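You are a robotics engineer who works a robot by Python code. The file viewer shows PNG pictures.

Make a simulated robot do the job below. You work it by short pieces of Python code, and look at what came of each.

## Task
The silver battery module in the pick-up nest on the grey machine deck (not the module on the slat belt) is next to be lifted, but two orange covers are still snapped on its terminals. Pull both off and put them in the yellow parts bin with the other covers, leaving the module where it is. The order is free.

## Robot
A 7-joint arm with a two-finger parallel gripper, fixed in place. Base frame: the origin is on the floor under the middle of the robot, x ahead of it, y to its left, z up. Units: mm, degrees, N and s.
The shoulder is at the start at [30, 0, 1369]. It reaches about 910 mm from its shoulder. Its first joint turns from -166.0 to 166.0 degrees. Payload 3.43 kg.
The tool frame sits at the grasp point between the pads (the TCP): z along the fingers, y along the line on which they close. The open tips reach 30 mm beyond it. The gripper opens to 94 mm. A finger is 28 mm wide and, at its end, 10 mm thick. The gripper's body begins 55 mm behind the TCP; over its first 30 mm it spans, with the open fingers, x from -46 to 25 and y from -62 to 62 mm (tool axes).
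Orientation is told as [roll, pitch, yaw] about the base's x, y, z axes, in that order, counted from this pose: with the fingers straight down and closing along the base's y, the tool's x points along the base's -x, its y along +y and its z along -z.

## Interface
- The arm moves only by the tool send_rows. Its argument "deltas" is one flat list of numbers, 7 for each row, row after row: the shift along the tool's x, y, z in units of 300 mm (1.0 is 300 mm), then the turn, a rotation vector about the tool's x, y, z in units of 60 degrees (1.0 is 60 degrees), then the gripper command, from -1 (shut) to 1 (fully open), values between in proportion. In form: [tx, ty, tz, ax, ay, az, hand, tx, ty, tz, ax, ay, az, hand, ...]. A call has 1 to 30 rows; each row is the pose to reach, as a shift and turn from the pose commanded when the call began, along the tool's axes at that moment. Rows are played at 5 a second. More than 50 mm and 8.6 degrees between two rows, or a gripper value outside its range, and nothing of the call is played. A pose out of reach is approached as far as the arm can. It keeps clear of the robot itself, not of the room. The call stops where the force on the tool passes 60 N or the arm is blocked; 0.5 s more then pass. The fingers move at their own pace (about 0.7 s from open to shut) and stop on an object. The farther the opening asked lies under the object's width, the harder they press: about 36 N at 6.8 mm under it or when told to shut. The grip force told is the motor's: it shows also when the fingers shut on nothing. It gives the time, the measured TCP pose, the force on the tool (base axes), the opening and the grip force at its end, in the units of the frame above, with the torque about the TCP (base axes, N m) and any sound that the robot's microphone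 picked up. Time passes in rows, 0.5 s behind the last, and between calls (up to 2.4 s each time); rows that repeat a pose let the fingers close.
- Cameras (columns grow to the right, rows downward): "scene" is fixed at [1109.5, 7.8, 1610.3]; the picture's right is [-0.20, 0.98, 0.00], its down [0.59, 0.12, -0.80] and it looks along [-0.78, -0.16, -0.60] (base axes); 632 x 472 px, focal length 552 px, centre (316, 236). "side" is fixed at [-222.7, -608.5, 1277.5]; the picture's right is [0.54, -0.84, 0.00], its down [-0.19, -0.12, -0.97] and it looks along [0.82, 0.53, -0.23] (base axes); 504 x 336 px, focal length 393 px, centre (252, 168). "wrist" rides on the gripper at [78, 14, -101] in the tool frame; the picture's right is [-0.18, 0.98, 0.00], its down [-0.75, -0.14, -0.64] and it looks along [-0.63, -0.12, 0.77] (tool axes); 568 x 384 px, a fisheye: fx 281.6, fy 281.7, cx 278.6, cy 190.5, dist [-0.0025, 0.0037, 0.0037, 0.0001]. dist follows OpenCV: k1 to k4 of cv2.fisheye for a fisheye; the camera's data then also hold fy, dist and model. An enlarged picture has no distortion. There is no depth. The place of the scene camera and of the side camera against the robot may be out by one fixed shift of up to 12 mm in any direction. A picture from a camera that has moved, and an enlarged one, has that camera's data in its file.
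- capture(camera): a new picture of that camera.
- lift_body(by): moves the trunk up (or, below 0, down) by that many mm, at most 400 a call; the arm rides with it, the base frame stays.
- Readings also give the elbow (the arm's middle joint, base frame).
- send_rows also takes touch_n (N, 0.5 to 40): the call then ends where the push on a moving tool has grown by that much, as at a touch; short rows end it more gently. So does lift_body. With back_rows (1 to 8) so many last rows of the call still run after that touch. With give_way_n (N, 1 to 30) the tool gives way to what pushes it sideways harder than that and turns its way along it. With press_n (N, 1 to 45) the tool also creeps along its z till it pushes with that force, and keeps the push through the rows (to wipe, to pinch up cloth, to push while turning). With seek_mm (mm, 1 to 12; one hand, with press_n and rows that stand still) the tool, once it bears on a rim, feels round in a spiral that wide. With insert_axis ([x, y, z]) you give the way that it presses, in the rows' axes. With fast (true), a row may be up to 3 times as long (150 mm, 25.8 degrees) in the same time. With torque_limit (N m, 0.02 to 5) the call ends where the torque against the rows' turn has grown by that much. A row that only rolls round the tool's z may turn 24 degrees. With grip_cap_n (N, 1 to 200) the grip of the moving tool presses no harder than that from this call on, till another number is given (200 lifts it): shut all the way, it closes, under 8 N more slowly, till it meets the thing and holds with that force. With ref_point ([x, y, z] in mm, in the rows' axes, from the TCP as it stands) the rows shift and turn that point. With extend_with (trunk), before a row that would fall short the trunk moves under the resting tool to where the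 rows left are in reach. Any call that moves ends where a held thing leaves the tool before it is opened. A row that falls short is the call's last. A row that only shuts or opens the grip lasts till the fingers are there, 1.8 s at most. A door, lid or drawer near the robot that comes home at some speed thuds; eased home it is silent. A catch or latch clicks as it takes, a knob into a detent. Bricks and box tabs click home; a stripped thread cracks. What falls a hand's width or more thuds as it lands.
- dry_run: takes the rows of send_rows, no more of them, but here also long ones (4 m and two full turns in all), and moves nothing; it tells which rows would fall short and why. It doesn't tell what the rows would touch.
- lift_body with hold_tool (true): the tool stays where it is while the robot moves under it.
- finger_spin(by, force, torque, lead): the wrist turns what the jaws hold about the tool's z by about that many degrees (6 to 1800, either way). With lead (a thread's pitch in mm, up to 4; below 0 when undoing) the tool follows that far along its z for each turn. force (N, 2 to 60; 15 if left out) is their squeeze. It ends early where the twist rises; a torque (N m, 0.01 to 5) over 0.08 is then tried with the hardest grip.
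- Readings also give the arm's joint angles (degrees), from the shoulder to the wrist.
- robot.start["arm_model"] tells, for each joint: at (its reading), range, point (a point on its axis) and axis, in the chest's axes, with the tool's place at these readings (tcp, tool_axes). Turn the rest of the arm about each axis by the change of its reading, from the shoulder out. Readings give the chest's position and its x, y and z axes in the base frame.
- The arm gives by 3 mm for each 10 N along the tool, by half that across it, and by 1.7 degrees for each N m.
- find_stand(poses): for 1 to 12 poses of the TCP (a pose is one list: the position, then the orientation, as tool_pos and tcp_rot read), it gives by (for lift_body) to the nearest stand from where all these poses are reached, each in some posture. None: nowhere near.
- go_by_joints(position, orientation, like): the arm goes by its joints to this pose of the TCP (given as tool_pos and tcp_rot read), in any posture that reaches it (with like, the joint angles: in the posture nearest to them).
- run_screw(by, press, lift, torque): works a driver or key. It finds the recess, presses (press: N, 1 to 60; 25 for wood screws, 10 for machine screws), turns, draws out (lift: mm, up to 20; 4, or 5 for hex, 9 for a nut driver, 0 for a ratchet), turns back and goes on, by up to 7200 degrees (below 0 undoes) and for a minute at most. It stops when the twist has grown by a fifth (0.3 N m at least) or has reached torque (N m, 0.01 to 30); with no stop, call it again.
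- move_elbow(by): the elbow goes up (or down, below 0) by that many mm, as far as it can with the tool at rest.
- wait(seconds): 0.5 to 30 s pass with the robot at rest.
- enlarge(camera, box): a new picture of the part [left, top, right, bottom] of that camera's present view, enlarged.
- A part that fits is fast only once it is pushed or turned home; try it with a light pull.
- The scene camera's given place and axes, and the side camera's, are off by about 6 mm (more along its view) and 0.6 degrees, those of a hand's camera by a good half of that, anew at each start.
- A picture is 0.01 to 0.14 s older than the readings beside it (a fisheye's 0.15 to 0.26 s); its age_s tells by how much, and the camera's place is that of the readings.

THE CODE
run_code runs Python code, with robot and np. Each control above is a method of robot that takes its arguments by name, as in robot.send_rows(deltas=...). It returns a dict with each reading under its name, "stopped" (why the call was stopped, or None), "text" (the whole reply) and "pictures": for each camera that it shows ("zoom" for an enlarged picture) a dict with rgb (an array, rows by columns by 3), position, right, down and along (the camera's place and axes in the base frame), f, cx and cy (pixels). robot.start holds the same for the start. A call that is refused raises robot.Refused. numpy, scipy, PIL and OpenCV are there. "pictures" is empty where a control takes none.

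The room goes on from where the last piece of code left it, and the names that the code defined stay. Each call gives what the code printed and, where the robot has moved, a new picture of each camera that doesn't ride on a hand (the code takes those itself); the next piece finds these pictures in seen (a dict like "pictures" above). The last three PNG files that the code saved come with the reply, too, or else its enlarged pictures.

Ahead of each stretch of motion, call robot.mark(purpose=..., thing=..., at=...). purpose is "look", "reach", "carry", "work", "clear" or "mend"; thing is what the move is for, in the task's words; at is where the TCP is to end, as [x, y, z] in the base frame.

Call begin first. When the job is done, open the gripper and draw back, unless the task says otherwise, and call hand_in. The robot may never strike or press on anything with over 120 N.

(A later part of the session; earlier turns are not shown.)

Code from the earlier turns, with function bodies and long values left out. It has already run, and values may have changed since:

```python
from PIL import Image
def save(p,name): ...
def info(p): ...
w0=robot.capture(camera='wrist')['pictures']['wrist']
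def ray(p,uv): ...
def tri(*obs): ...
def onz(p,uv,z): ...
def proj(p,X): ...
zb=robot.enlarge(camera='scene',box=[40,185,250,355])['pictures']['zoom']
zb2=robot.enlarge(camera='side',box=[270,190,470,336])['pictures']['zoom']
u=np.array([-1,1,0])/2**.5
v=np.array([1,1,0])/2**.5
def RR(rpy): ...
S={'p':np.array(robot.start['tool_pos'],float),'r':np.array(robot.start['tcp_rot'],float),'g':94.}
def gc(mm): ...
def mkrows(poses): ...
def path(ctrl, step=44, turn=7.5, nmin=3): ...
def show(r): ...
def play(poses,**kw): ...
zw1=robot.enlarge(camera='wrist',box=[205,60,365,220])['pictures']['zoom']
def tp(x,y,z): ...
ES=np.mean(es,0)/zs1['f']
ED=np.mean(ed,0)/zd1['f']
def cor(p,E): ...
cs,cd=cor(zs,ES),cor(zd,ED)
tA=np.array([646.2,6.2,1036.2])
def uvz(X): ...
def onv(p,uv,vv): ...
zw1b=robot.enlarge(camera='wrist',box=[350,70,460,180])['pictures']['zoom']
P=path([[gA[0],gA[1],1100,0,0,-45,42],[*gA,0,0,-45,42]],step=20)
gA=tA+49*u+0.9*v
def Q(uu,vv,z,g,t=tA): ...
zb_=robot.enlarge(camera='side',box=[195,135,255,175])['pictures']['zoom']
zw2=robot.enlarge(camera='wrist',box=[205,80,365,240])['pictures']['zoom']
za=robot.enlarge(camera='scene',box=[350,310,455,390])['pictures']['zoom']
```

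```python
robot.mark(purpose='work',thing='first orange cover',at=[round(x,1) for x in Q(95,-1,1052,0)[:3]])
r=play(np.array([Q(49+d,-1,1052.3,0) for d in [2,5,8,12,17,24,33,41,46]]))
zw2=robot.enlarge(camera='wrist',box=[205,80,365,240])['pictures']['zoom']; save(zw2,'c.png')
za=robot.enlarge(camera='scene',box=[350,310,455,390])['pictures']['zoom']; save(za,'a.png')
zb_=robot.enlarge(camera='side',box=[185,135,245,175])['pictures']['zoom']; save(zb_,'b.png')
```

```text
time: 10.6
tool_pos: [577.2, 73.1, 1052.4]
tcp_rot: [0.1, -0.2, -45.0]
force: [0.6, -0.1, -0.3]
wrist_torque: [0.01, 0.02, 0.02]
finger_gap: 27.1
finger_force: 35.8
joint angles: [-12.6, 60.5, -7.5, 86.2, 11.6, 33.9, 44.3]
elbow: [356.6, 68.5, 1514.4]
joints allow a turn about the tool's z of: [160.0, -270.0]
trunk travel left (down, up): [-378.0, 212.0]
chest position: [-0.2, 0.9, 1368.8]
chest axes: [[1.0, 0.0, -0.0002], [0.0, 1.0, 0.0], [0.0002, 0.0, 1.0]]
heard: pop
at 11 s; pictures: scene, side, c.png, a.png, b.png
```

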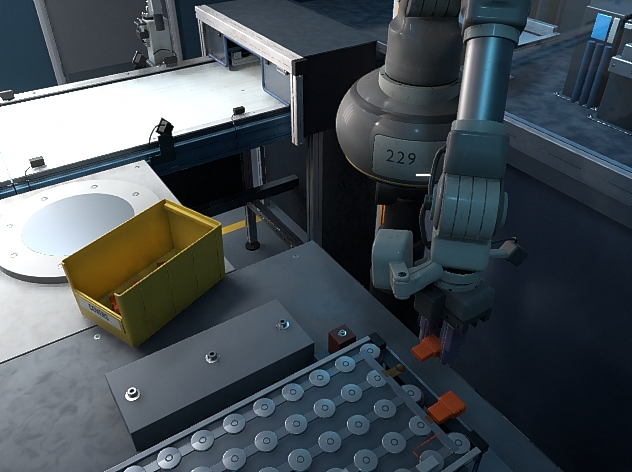

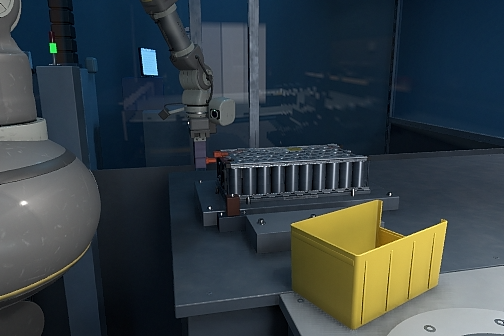

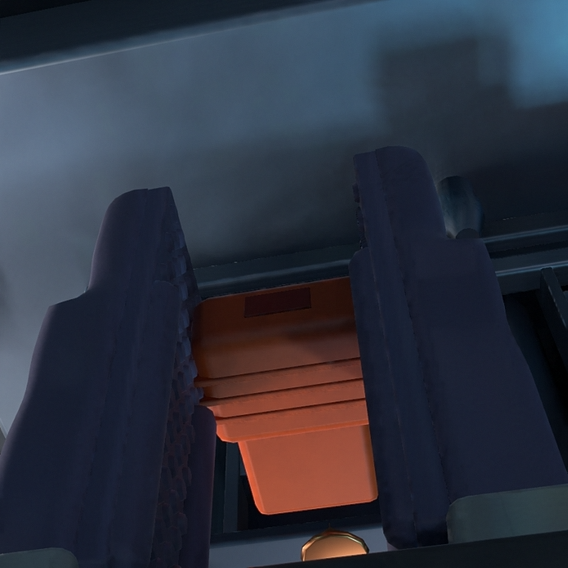

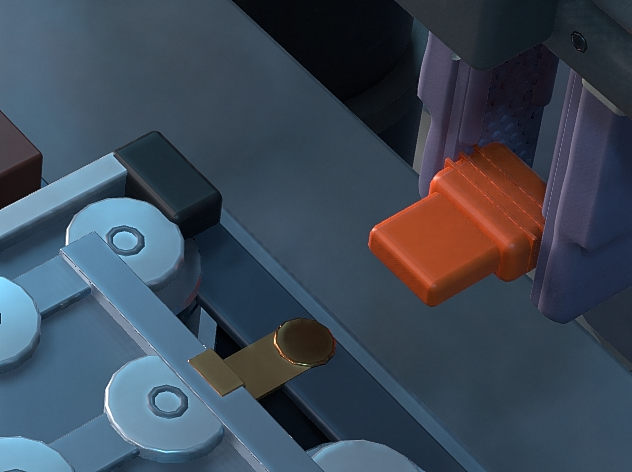

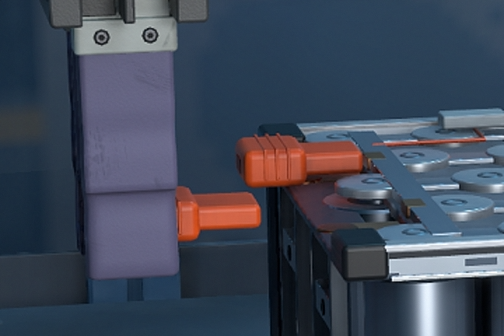

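```python
import cv2
cb,cb2=cor(zb,ES),cor(zb2,ED)
C=[]
for s,d in [((370,40),(220,152)),((527,107),(70,80)),((240,306),(277,24)),((85,214),(428,70))]:
    q=tri((cb,s),(cb2,d));print(q);C.append(q[0])
C=np.array(C);print(C.mean(0),tri((cb,(537,252)),(cb2,(74,230))))
def fproj(p,X):
    w=np.array(X)-p['position'];x,y,z=w@p['right'],w@p['down'],w@p['along']
    rr=np.hypot(x,y);th=np.arctan2(rr,z);k=p['dist'];td=th*(1+k[0]*th**2+k[1]*th**4+k[2]*th**6+k[3]*th**8)
    return np.array([p['cx']+p['f']*td*x/rr,p['cy']+p['fy']*td*y/rr])
im=cv2.resize(w0['rgb'][70:230,0:160],None,fx=5,fy=5,interpolation=cv2.INTER_CUBIC)
for X in C:
    q=(fproj(w0,X)-[0,70])*5;cv2.circle(im,(int(q[0]),int(q[1])),5,(255,0,0),2)
Image.fromarray(im).save('a.png')
```

```text
(array([ 300.1, -454.2, 1014.9]), [1.1, 1.1])
(array([ 353. , -321.2, 1015.3]), [0.8, 0.8])
(array([ 564.7, -416.3, 1016.4]), [1.2, 1.2])
(array([ 511.7, -544.3, 1017.8]), [1.5, 1.5])
[ 432.38 -434.   1016.1 ] (array([ 355.7, -326.4,  889.7]), [0.6, 0.6])
at 11 s; pictures: a.png
```

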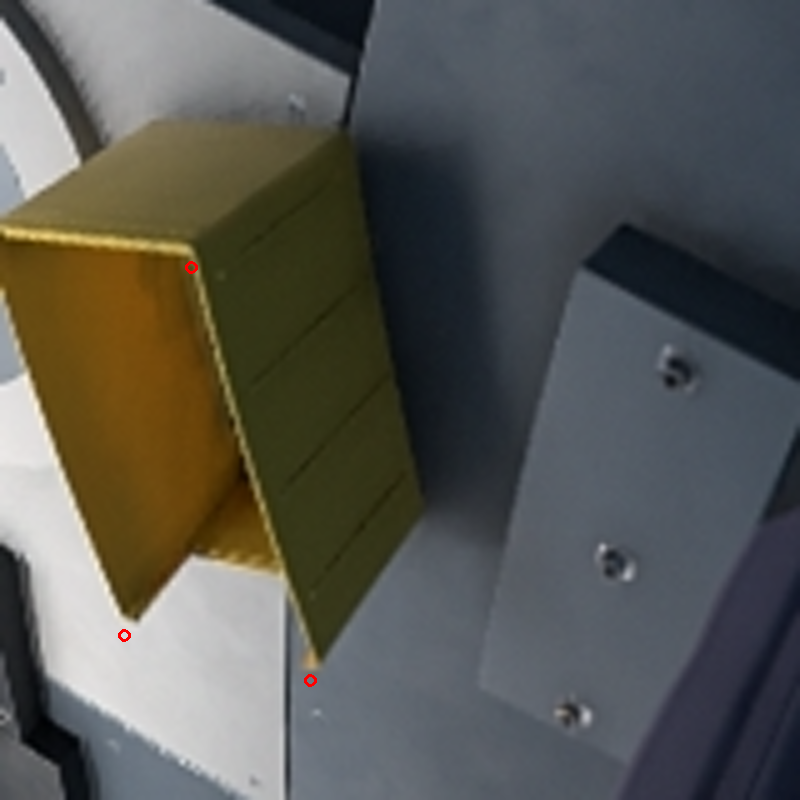

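```python
bc=np.array([426,-435.]);bl=np.array([.924,-.383]);bw=np.array([.383,.924])
d1=bc+14*bw-15*bl
robot.mark(purpose='carry',thing='first orange cover',at=[round(d1[0],1),round(d1[1],1),960])
P=path([[550,50,1120,0,0,-50,0],[450,-370,1135,0,0,-106,0],[d1[0],d1[1],1075,0,0,-112.5,0]],step=48);print(len(P));print(P[:,[0,1,2,5]])
print(robot.dry_run(deltas=mkrows(P))['text'])
r=play(P)
w3=robot.capture(camera='wrist')['pictures']['wrist']; save(w3,'c.png')
```

```text
14
[[ 573.82   68.06 1062.38  -45.91]
 [ 561.64   47.19 1084.17  -49.31]
 [ 546.75    9.51 1102.81  -54.85]
 [ 533.16  -33.2  1114.32  -60.84]
 [ 520.79  -77.25 1121.36  -66.87]
 [ 509.28 -121.9  1125.54  -72.9 ]
 [ 498.36 -166.85 1127.73  -78.91]
 [ 487.3  -211.81 1128.31  -84.91]
 [ 475.6  -256.58 1126.93  -90.9 ]
 [ 463.05 -300.96 1122.81  -96.85]
 [ 449.32 -344.38 1114.6  -102.69]
 [ 434.41 -383.95 1100.27 -108.05]
 [ 422.2  -408.93 1083.17 -111.47]
 [ 417.5  -416.32 1075.   -112.5 ]]
every row is in reach
time: 13.9
tool_pos: [418.3, -415.9, 1074.7]
tcp_rot: [-0.1, -0.4, -112.7]
force: [0.8, -0.6, 0.2]
wrist_torque: [0.01, -0.01, 0.0]
finger_gap: 27.1
finger_force: 36.1
joint angles: [33.8, 61.3, -20.5, 83.0, 27.5, 40.8, 47.2]
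elbow: [298.6, -197.8, 1510.6]
joints allow a turn about the tool's z of: [150.0, -270.0]
trunk travel left (down, up): [-378.0, 212.0]
chest position: [-0.2, 0.7, 1368.8]
chest axes: [[1.0, 0.0, -0.0002], [0.0, 1.0, 0.0001], [0.0002, -0.0001, 1.0]]
at 14 s; pictures: scene, side, c.png
```

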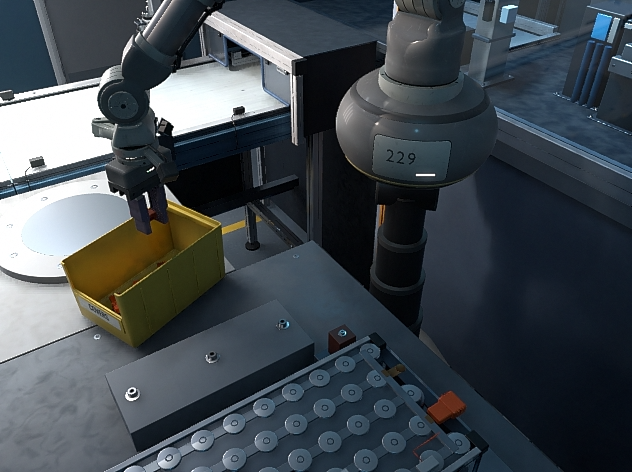

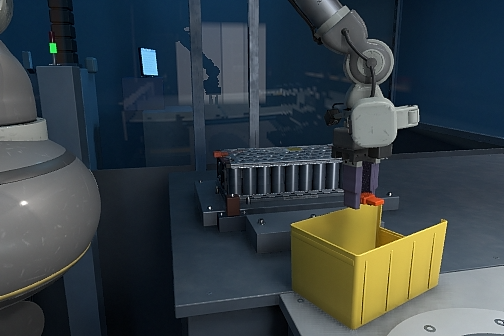

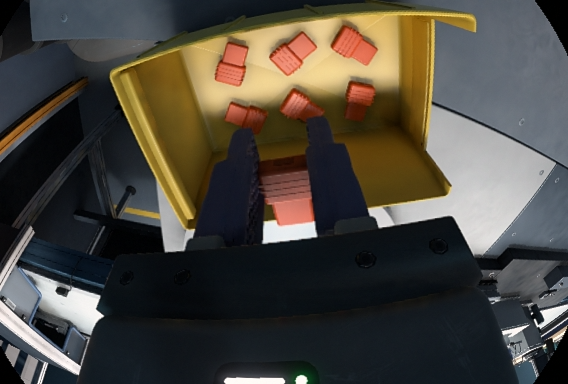

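```python
def fray(p,uv):
    K=np.array([[p['f'],0,p['cx']],[0,p['fy'],p['cy']],[0,0,1.]])
    x,y=cv2.fisheye.undistortPoints(np.array([[uv]],float),K,np.array(p['dist'],float))[0,0]
    d=p['along']+x*p['right']+y*p['down'];return p['position'],d/np.linalg.norm(d)
def fz(p,uv,z):
    o,d=fray(p,uv);return o+d*(z-o[2])/d[2]
T=np.array(r['tool_pos']);Rm=RR(r['tcp_rot'])
for uv in [(112,73),(474,17),(450,188),(188,228)]:
    X=fz(w3,uv,1017);print('rim',X,Rm.T@(X-T))
for uv in [(232,64),(293,54),(354,45),(245,117),(301,107),(360,101)]:
    X=fz(w3,uv,903);print('cover',X,Rm.T@(X-T))
z=robot.enlarge(camera='side',box=[290,70,470,230])['pictures']['zoom']; save(z,'b.png')
cz=cor(z,ED)
for q in [(-14,-23,30),(-46,0,-55),(-70,-60,-80),(-70,-60,-90),(78,14,-101),(78,14,-85)]: print(q,proj(cz,tp(*q)))
```

```text
rim [ 353.7  -321.74 1017.  ] [ 62.34 -95.84  57.43]
rim [ 561.98 -409.96 1017.  ] [ 61.33 130.36  57.05]
rim [ 509.58 -536.07 1017.  ] [-75.23 130.69  58.  ]
rim [ 298.8  -452.58 1017.  ] [-79.55 -95.98  58.42]
cover [ 385.7  -380.98  903.  ] [ 20.83 -43.26 171.63]
cover [ 440.13 -405.68  903.  ] [ 19.06  16.5  171.54]
cover [ 495.84 -427.46  903.  ] [ 20.45  76.3  171.43]
cover [ 361.43 -435.58  903.  ] [-38.91 -44.57 172.05]
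cover [ 417.02 -458.33  903.  ] [-38.44  15.49 171.95]
cover [ 474.2  -484.49  903.  ] [-40.51  78.34 171.85]
(-14, -23, 30) [200.67 300.39]
(-46, 0, -55) [260.82 199.89]
(-70, -60, -80) [237.05 182.54]
(-70, -60, -90) [238.03 168.19]
(78, 14, -101) [155.65 119.68]
(78, 14, -85) [154.84 137.84]
at 14 s; pictures: b.png
```

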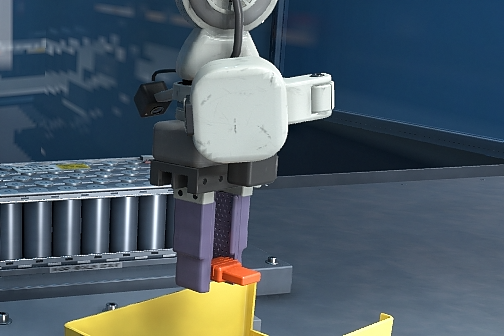

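```python
e1=d1-9*bl
robot.mark(purpose='carry',thing='first orange cover',at=[round(e1[0],1),round(e1[1],1),958])
r=play(path([[e1[0],e1[1],958,0,0,-112.5,0]],step=36))
if not r['stopped'] and np.linalg.norm(r['force'])<4:
    robot.mark(purpose='clear',thing='first orange cover',at=[round(e1[0],1),round(e1[1],1),958])
    r=play(np.array([[e1[0],e1[1],958,0,0,-112.5,44]]))
w4=robot.capture(camera='wrist')['pictures']['wrist']; save(w4,'c.png')
```

```text
time: 15.6
tool_pos: [411.0, -410.7, 957.1]
tcp_rot: [0.2, 0.1, -112.7]
force: [1.3, -0.1, 0.0]
wrist_torque: [0.03, -0.04, 0.01]
finger_gap: 27.1
finger_force: 36.2
joint angles: [37.0, 74.9, -16.2, 76.8, 30.3, 32.4, 45.0]
elbow: [312.2, -226.8, 1431.6]
joints allow a turn about the tool's z of: [150.0, -280.0]
trunk travel left (down, up): [-378.0, 212.0]
chest position: [-0.2, 0.7, 1368.8]
chest axes: [[1.0, 0.0, -0.0002], [0.0, 1.0, 0.0002], [0.0002, -0.0002, 1.0]]
time: 16.7
tool_pos: [411.2, -410.9, 956.7]
tcp_rot: [0.2, 0.1, -112.7]
force: [-0.6, 0.1, 0.6]
mean force: [0.04, 0.04, 0.01]
wrist_torque: [0.01, 0.01, -0.03]
finger_gap: 43.8
finger_force: 0.2
joint angles: [37.0, 74.9, -16.3, 76.7, 30.3, 32.5, 45.1]
elbow: [312.2, -226.8, 1431.6]
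joints allow a turn about the tool's z of: [150.0, -280.0]
trunk travel left (down, up): [-378.0, 212.0]
chest position: [-0.2, 0.6, 1368.8]
chest axes: [[1.0, 0.0, -0.0002], [0.0, 1.0, 0.0002], [0.0002, -0.0002, 1.0]]
at 17 s; pictures: scene, side, c.png
```

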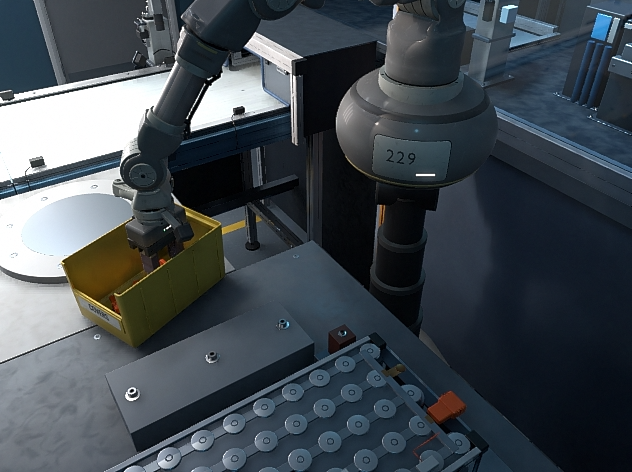

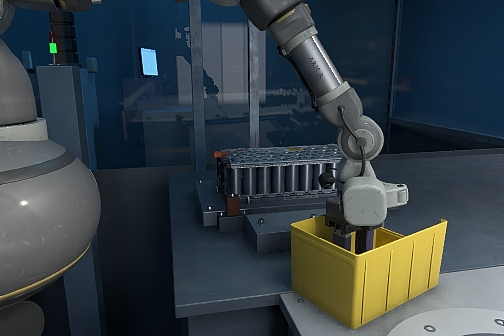

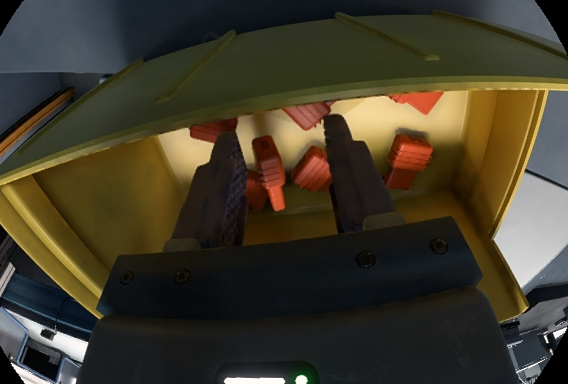

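```python
print(uvz(onz(zw1b,(201,400),1036)),uvz(onz(zw1,(321,362),1036)),uvz(onz(cs,(342,415),1036)),uvz(onz(cs,(112,174),1036)))
uB,vB=49.3,79.8
qB=Q(uB,vB,1082,42)
P=path([[e1[0],e1[1],1065,0,0,-112.5,44],[e1[0]+8,e1[1]+10,1125,0,0,-111,44],[qB[0]-25,qB[1]-25,1135,0,0,-47,44],[*qB[:6],44]],step=48)
print(len(P));print(P[:,[0,1,2,5]])
print(robot.dry_run(deltas=mkrows(P))['text'])
```

```text
[  -0.17   84.06 1036.  ] [   0.4    1.2 1036. ] [   0.67   79.59 1036.  ] [  -0.04   -1.39 1036.  ]
18
[[ 409.2  -412.86  969.76 -112.5 ]
 [ 409.38 -412.62 1001.89 -112.46]
 [ 410.19 -411.62 1045.77 -112.31]
 [ 412.71 -408.47 1091.   -111.84]
 [ 429.23 -376.04 1112.89 -107.42]
 [ 448.74 -335.64 1119.98 -101.96]
 [ 468.29 -294.83 1124.13  -96.46]
 [ 487.82 -253.89 1126.84  -90.95]
 [ 507.32 -212.89 1128.66  -85.42]
 [ 526.81 -171.86 1129.85  -79.9 ]
 [ 546.35 -130.84 1130.42  -74.38]
 [ 566.09  -89.91 1130.01  -68.9 ]
 [ 586.07  -49.13 1128.28  -63.48]
 [ 606.38   -8.65 1124.67  -58.14]
 [ 627.12   31.23 1118.11  -52.96]
 [ 647.68   68.17 1106.53  -48.3 ]
 [ 662.76   91.54 1090.77  -45.57]
 [ 667.77   97.49 1082.    -45.  ]]
every row is in reach
at 17 s; pictures: scene, side
```

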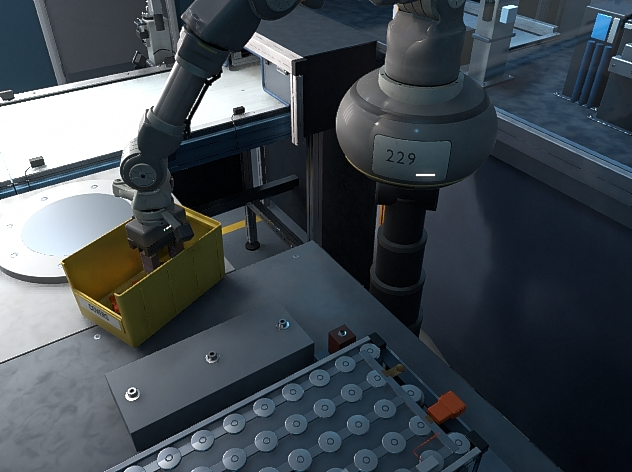

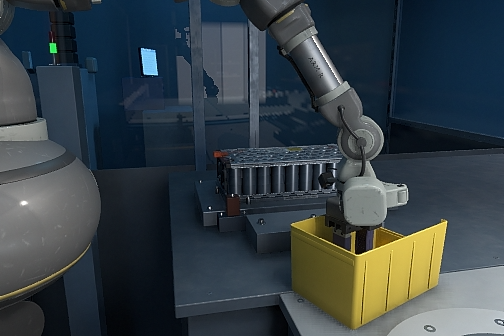

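```python
robot.mark(purpose='reach',thing='second orange cover',at=[round(x,1) for x in Q(uB,vB,1052,0)[:3]])
r=play(P)
print(uvz(r['tool_pos']))
zw5=robot.enlarge(camera='wrist',box=[205,80,365,240])['pictures']['zoom']; save(zw5,'c.png')
za=robot.enlarge(camera='scene',box=[395,350,500,430])['pictures']['zoom']; save(za,'a.png')
zb_=robot.enlarge(camera='side',box=[190,125,250,165])['pictures']['zoom']; save(zb_,'b.png')
```

```text
time: 21.9
tool_pos: [668.2, 99.6, 1082.8]
tcp_rot: [-0.1, 0.0, -45.0]
force: [0.3, 0.9, 0.2]
wrist_torque: [0.01, -0.04, -0.01]
finger_gap: 43.8
finger_force: 0.0
joint angles: [-13.3, 69.8, -9.4, 57.8, 10.9, 53.2, 48.5]
elbow: [375.1, 72.8, 1459.2]
joints allow a turn about the tool's z of: [140.0, -250.0]
trunk travel left (down, up): [-378.0, 212.0]
chest position: [-0.0, -1.4, 1367.5]
chest axes: [[1.0, 0.0, -0.0003], [0.0, 1.0, -0.0001], [0.0003, 0.0001, 1.0]]
[  50.49   81.6  1082.8 ]
at 22 s; pictures: scene, side, c.png, a.png, b.png
```

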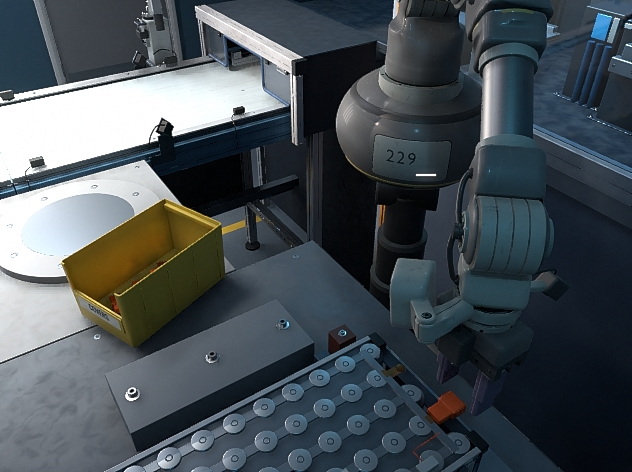

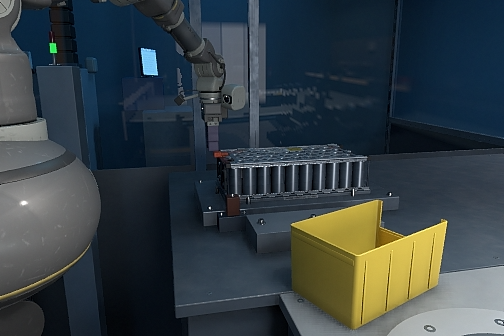

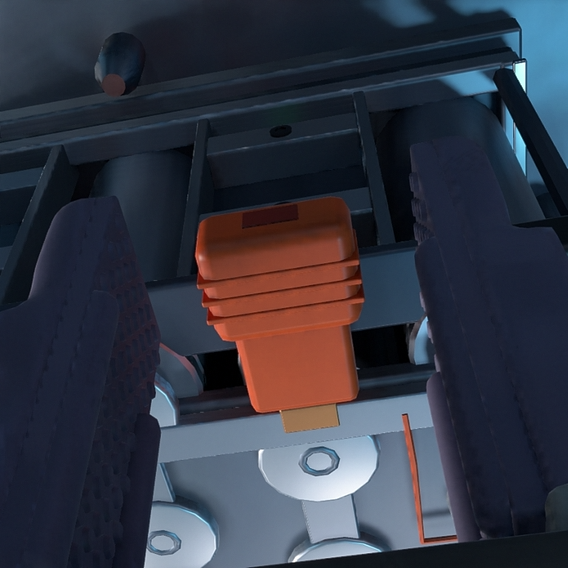

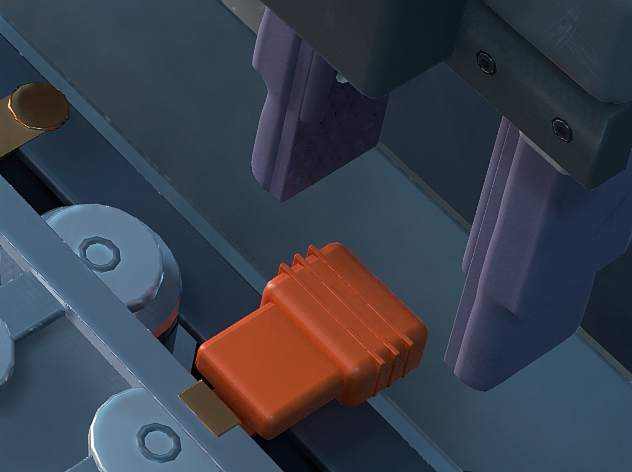

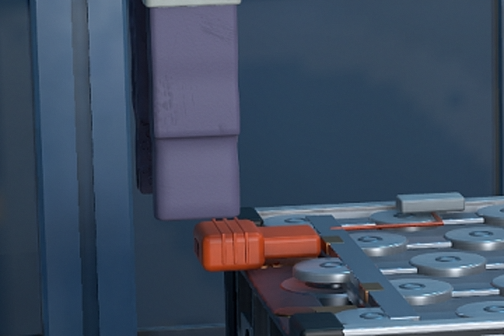

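```python
for nm,uv,z in [('tab',(311,419),1036),('rib l',(197,286),1040),('rib r',(359,262),1040),('rib3 l',(207,323),1040),('rib3 r',(363,299),1040)]:
    print(nm,uvz(onz(zw5,uv,z)))
```

```text
tab [   0.43   82.49 1036.  ]
rib l [  40.16   67.04 1040.  ]
rib r [  39.81   97.03 1040.  ]
rib3 l [  31.67   67.02 1040.  ]
rib3 r [  31.69   96.83 1040.  ]
at 22 s; pictures: none, as the robot has not moved
```

```python
uB,vB=49.0,79.7
r=play(np.array([Q(uB,vB,z,44) for z in [1077,1072,1067,1062,1057,1052]]),touch_n=6)
print(uvz(r['tool_pos']))
if not r['stopped'] and np.linalg.norm(r['force'])<4:
    r=play(np.array([Q(uB,vB,1052,0)]))
    print(uvz(r['tool_pos']))
zw5=robot.enlarge(camera='wrist',box=[205,80,365,240])['pictures']['zoom']; save(zw5,'c.png')
za=robot.enlarge(camera='scene',box=[395,350,500,430])['pictures']['zoom']; save(za,'a.png')
```

```text
time: 23.9
tool_pos: [665.7, 97.8, 1050.7]
tcp_rot: [-0.1, 0.0, -45.0]
force: [-0.9, 0.7, 0.8]
wrist_torque: [0.01, -0.01, 0.02]
finger_gap: 43.8
finger_force: 0.1
joint angles: [-12.9, 73.5, -9.1, 55.7, 11.1, 51.6, 48.3]
elbow: [380.9, 73.3, 1438.0]
joints allow a turn about the tool's z of: [140.0, -250.0]
trunk travel left (down, up): [-378.0, 212.0]
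chest position: [-0.0, -1.4, 1367.5]
chest axes: [[1.0, 0.0, -0.0003], [0.0, 1.0, -0.0001], [0.0003, 0.0001, 1.0]]
[  50.98   78.56 1050.7 ]
time: 24.8
tool_pos: [665.7, 97.6, 1051.1]
tcp_rot: [-0.2, 0.1, -45.0]
force: [-1.5, -0.1, 1.3]
mean force: [-1.31, -0.19, 0.76]
wrist_torque: [-0.03, 0.03, 0.03]
finger_gap: 26.8
finger_force: 35.7
joint angles: [-12.9, 73.6, -9.2, 55.4, 11.1, 51.8, 48.3]
elbow: [381.8, 75.6, 1435.2]
joints allow a turn about the tool's z of: [140.0, -250.0]
trunk travel left (down, up): [-378.0, 212.0]
chest position: [-0.4, -1.6, 1367.5]
chest axes: [[1.0, -0.0001, 0.0], [0.0001, 1.0, 0.0001], [0.0, -0.0001, 1.0]]
[  50.84   78.42 1051.1 ]
at 25 s; pictures: scene, side, c.png, a.png
```

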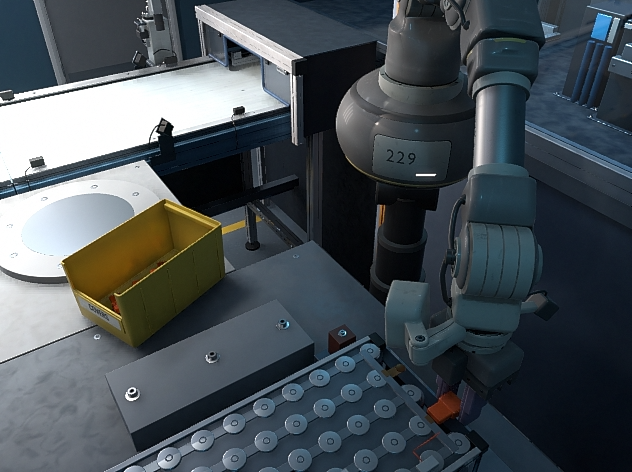

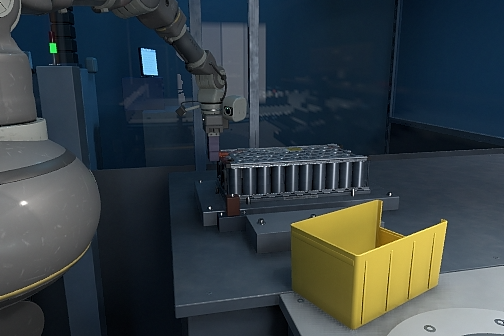

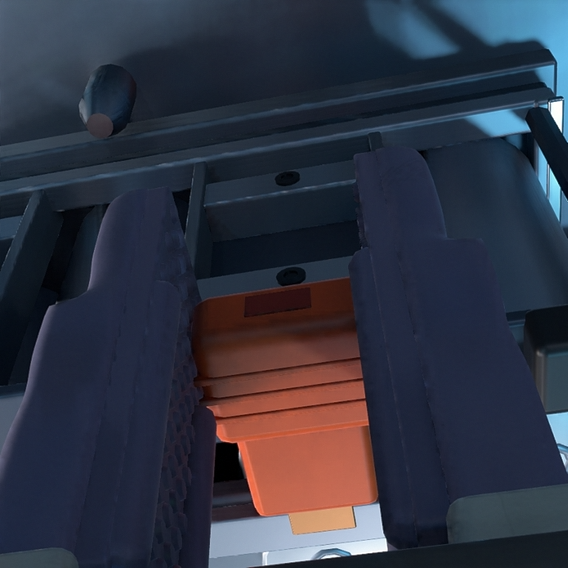

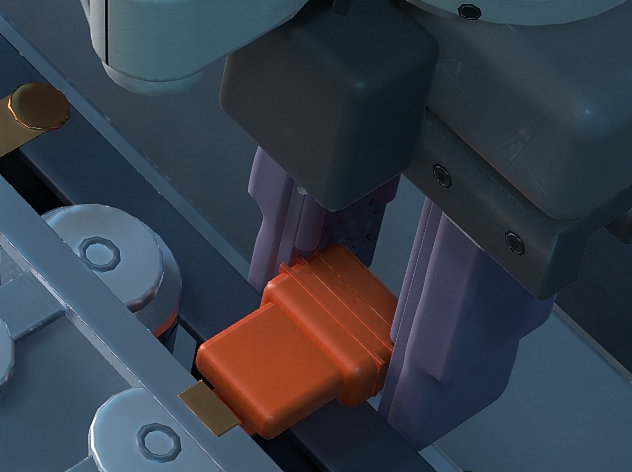

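```python
robot.mark(purpose='work',thing='second orange cover',at=[round(x,1) for x in Q(uB+46,vB,1052,0)[:3]])
r=play(np.array([Q(uB+d,vB-.2,1052.3,0) for d in [2,5,8,12,17,24,33,41,46]]))
zw5=robot.enlarge(camera='wrist',box=[205,80,365,240])['pictures']['zoom']; save(zw5,'c.png')
za=robot.enlarge(camera='scene',box=[395,350,500,430])['pictures']['zoom']; save(za,'a.png')
```

```text
time: 27.0
tool_pos: [634.9, 129.4, 1051.7]
tcp_rot: [-0.1, 0.0, -45.0]
force: [0.0, -0.2, -0.5]
wrist_torque: [-0.02, -0.02, 0.0]
finger_gap: 26.8
finger_force: 36.3
joint angles: [-16.9, 69.0, -9.0, 65.8, 11.5, 46.0, 50.6]
elbow: [370.1, 98.8, 1464.8]
joints allow a turn about the tool's z of: [140.0, -260.0]
trunk travel left (down, up): [-378.0, 212.0]
chest position: [-0.1, -1.3, 1367.5]
chest axes: [[1.0, 0.0, -0.0003], [0.0, 1.0, -0.0002], [0.0003, 0.0002, 1.0]]
heard: pop
at 27 s; pictures: scene, side, c.png, a.png
```

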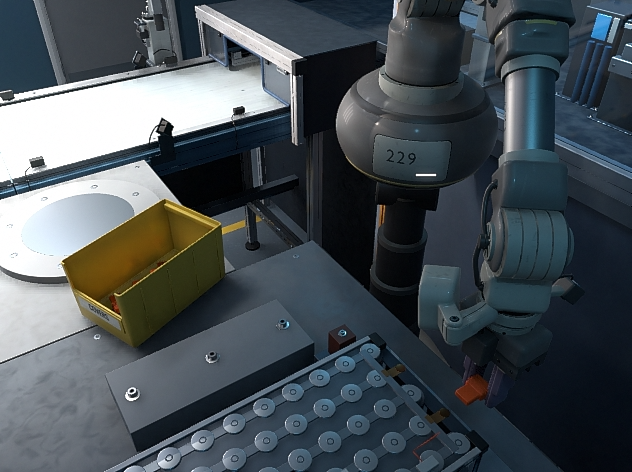

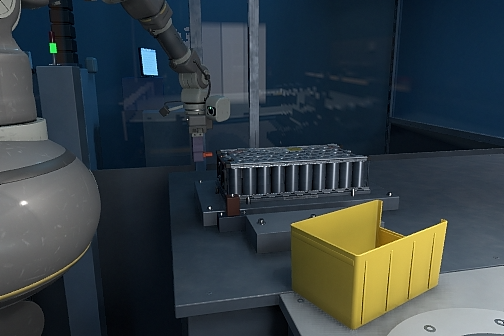

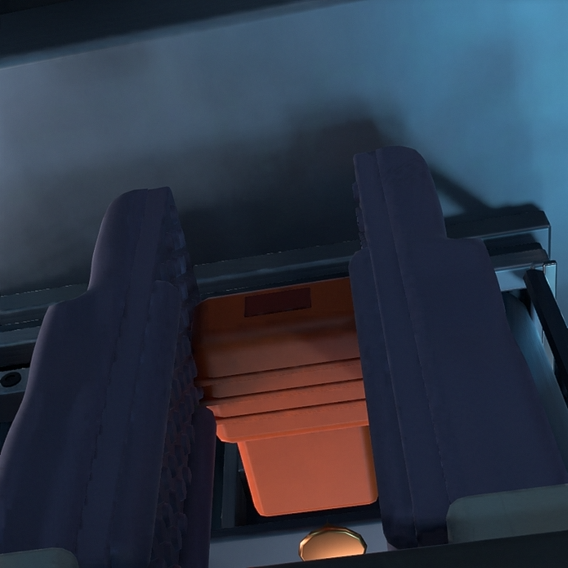

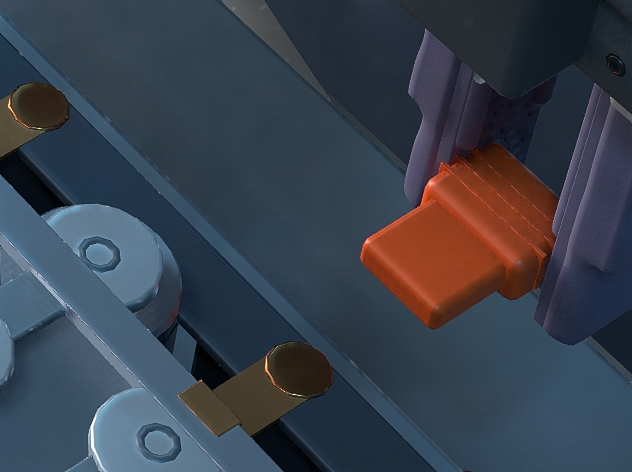

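```python
e2=d1+42*bl-2*bw
P=path([[612,115,1125,0,0,-48,0],[e2[0]+8,e2[1]+22,1135,0,0,-110,0],[e2[0],e2[1],1065,0,0,-112.5,0],[e2[0],e2[1],958,0,0,-112.5,0]],step=46)
print(len(P));print(P[:,[0,1,2,5]])
t=robot.dry_run(deltas=mkrows(P))['text'];print(t)
low=P[P[:,2]<1070][2:]
assert 'every row' in t and np.abs(low[:,:2]-e2).max()<5
robot.mark(purpose='carry',thing='second orange cover',at=[round(e2[0],1),round(e2[1],1),958])
r=play(P)
if not r['stopped'] and np.linalg.norm(r['force'])<4:
    robot.mark(purpose='clear',thing='second orange cover',at=[round(e2[0],1),round(e2[1],1),958])
    r=play(np.array([[e2[0],e2[1],958,0,0,-112.5,46]]))
w4=robot.capture(camera='wrist')['pictures']['wrist']; save(w4,'c.png')
```

```text
19
[[ 631.54  126.09 1062.64  -45.59]
 [ 620.39  106.64 1084.49  -48.26]
 [ 605.63   70.47 1102.49  -52.82]
 [ 591.39   29.68 1113.69  -57.8 ]
 [ 577.9   -12.29 1120.83  -62.85]
 [ 564.93  -54.77 1125.43  -67.91]
 [ 552.36  -97.53 1128.28  -72.98]
 [ 540.08 -140.44 1129.83  -78.04]
 [ 527.97 -183.42 1130.5   -83.09]
 [ 515.85 -226.41 1130.58  -88.15]
 [ 503.71 -269.38 1129.88  -93.2 ]
 [ 491.55 -312.32 1128.04  -98.24]
 [ 479.38 -355.12 1124.31 -103.27]
 [ 467.27 -397.34 1116.45 -108.22]
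 [ 458.48 -426.19 1088.46 -111.58]
 [ 456.47 -431.71 1044.22 -112.21]
 [ 455.73 -433.73 1001.14 -112.44]
 [ 455.56 -434.22  969.56 -112.5 ]
 [ 455.54 -434.25  958.   -112.5 ]]
every row is in reach
time: 31.5
tool_pos: [454.7, -434.1, 958.2]
tcp_rot: [0.2, 0.0, -112.3]
force: [-0.5, 0.2, -0.5]
wrist_torque: [0.0, -0.02, 0.01]
finger_gap: 26.8
finger_force: 35.6
joint angles: [36.0, 80.9, -18.8, 61.4, 28.6, 41.7, 51.2]
elbow: [317.7, -226.3, 1390.6]
joints allow a turn about the tool's z of: [130.0, -270.0]
trunk travel left (down, up): [-378.0, 212.0]
chest position: [-0.2, -1.7, 1367.5]
chest axes: [[1.0, 0.0, -0.0002], [0.0, 1.0, 0.0002], [0.0002, -0.0002, 1.0]]
time: 32.3
tool_pos: [454.2, -433.8, 958.2]
tcp_rot: [0.2, 0.0, -112.3]
force: [-0.2, 0.6, -0.2]
mean force: [-0.12, 0.21, -0.15]
wrist_torque: [0.02, -0.02, 0.02]
finger_gap: 45.9
finger_force: 0.1
joint angles: [36.0, 80.8, -18.8, 61.6, 28.6, 41.6, 51.1]
elbow: [318.1, -223.6, 1391.8]
joints allow a turn about the tool's z of: [130.0, -270.0]
trunk travel left (down, up): [-378.0, 212.0]
chest position: [-0.2, -1.8, 1367.5]
chest axes: [[1.0, 0.0, -0.0002], [0.0, 1.0, 0.0002], [0.0002, -0.0002, 1.0]]
at 32 s; pictures: scene, side, c.png
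```

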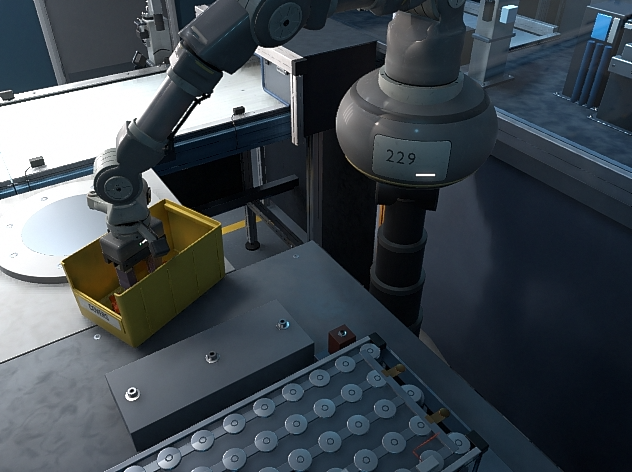

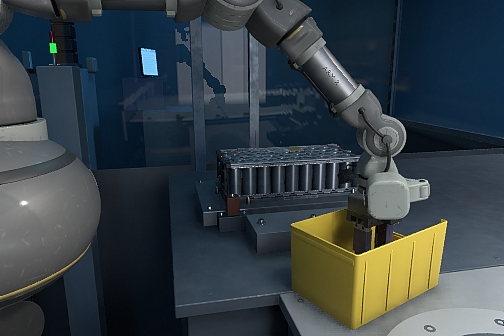

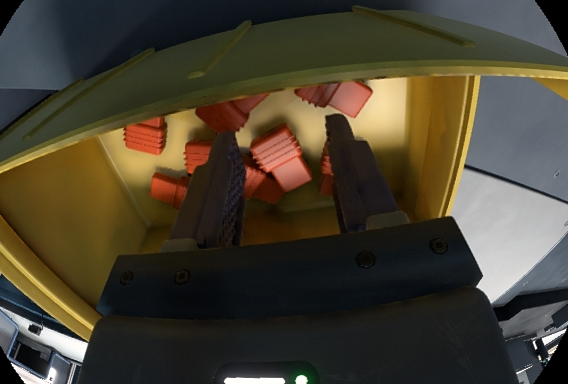

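```python
end=[e2[0]-20,e2[1]+18,1170]
robot.mark(purpose='clear',thing='yellow parts bin',at=[round(x,1) for x in end])
P=path([[e2[0],e2[1],1040,0,0,-112.5,50],[e2[0],e2[1],1100,0,0,-112.5,94],[*end,0,0,-112.5,94]],step=46)
r=play(P)
z=robot.enlarge(camera='wrist',box=[150,0,400,170])['pictures']['zoom']; save(z,'c.png')
zm2=robot.enlarge(camera='scene',box=[240,290,500,472])['pictures']['zoom']; save(zm2,'a.png')
zb3=robot.enlarge(camera='scene',box=[40,185,250,355])['pictures']['zoom']; save(zb3,'b.png')
```

```text
time: 34.5
tool_pos: [434.2, -417.8, 1169.0]
tcp_rot: [0.1, -0.1, -112.4]
force: [0.7, 0.4, -0.4]
wrist_torque: [-0.03, -0.01, 0.0]
finger_gap: 92.2
finger_force: 0.0
joint angles: [31.3, 52.9, -23.5, 81.4, 24.2, 50.6, 50.5]
elbow: [285.6, -173.2, 1559.8]
joints allow a turn about the tool's z of: [140.0, -270.0]
trunk travel left (down, up): [-378.0, 212.0]
chest position: [-0.3, -1.6, 1367.5]
chest axes: [[1.0, 0.0, -0.0002], [0.0, 1.0, 0.0001], [0.0002, -0.0001, 1.0]]
at 34 s; pictures: scene, side, c.png, a.png, b.png
```

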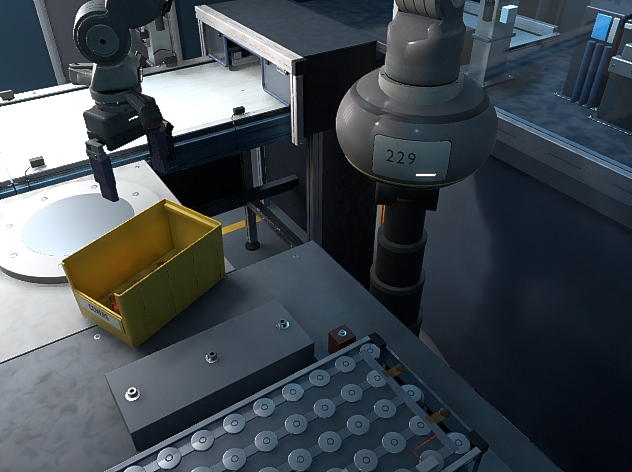

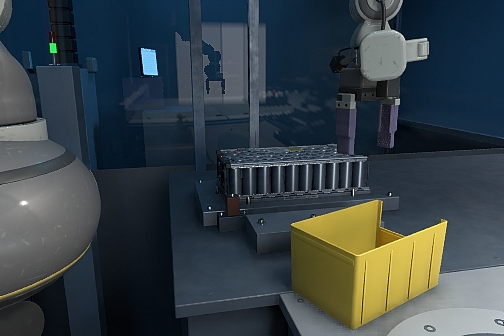

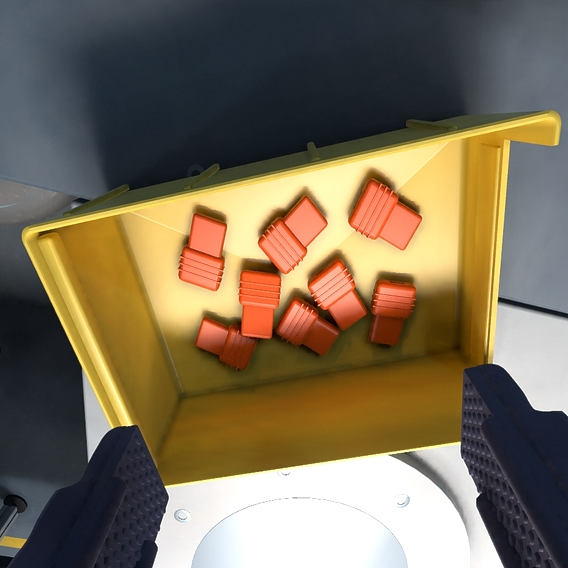

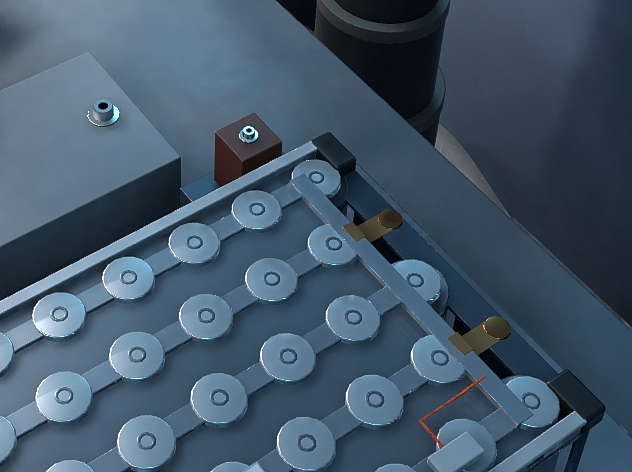

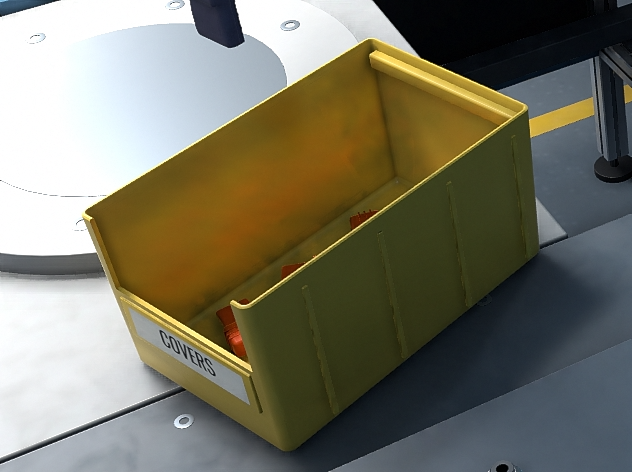

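Request:
hand_in()

```text
Handed in.
```

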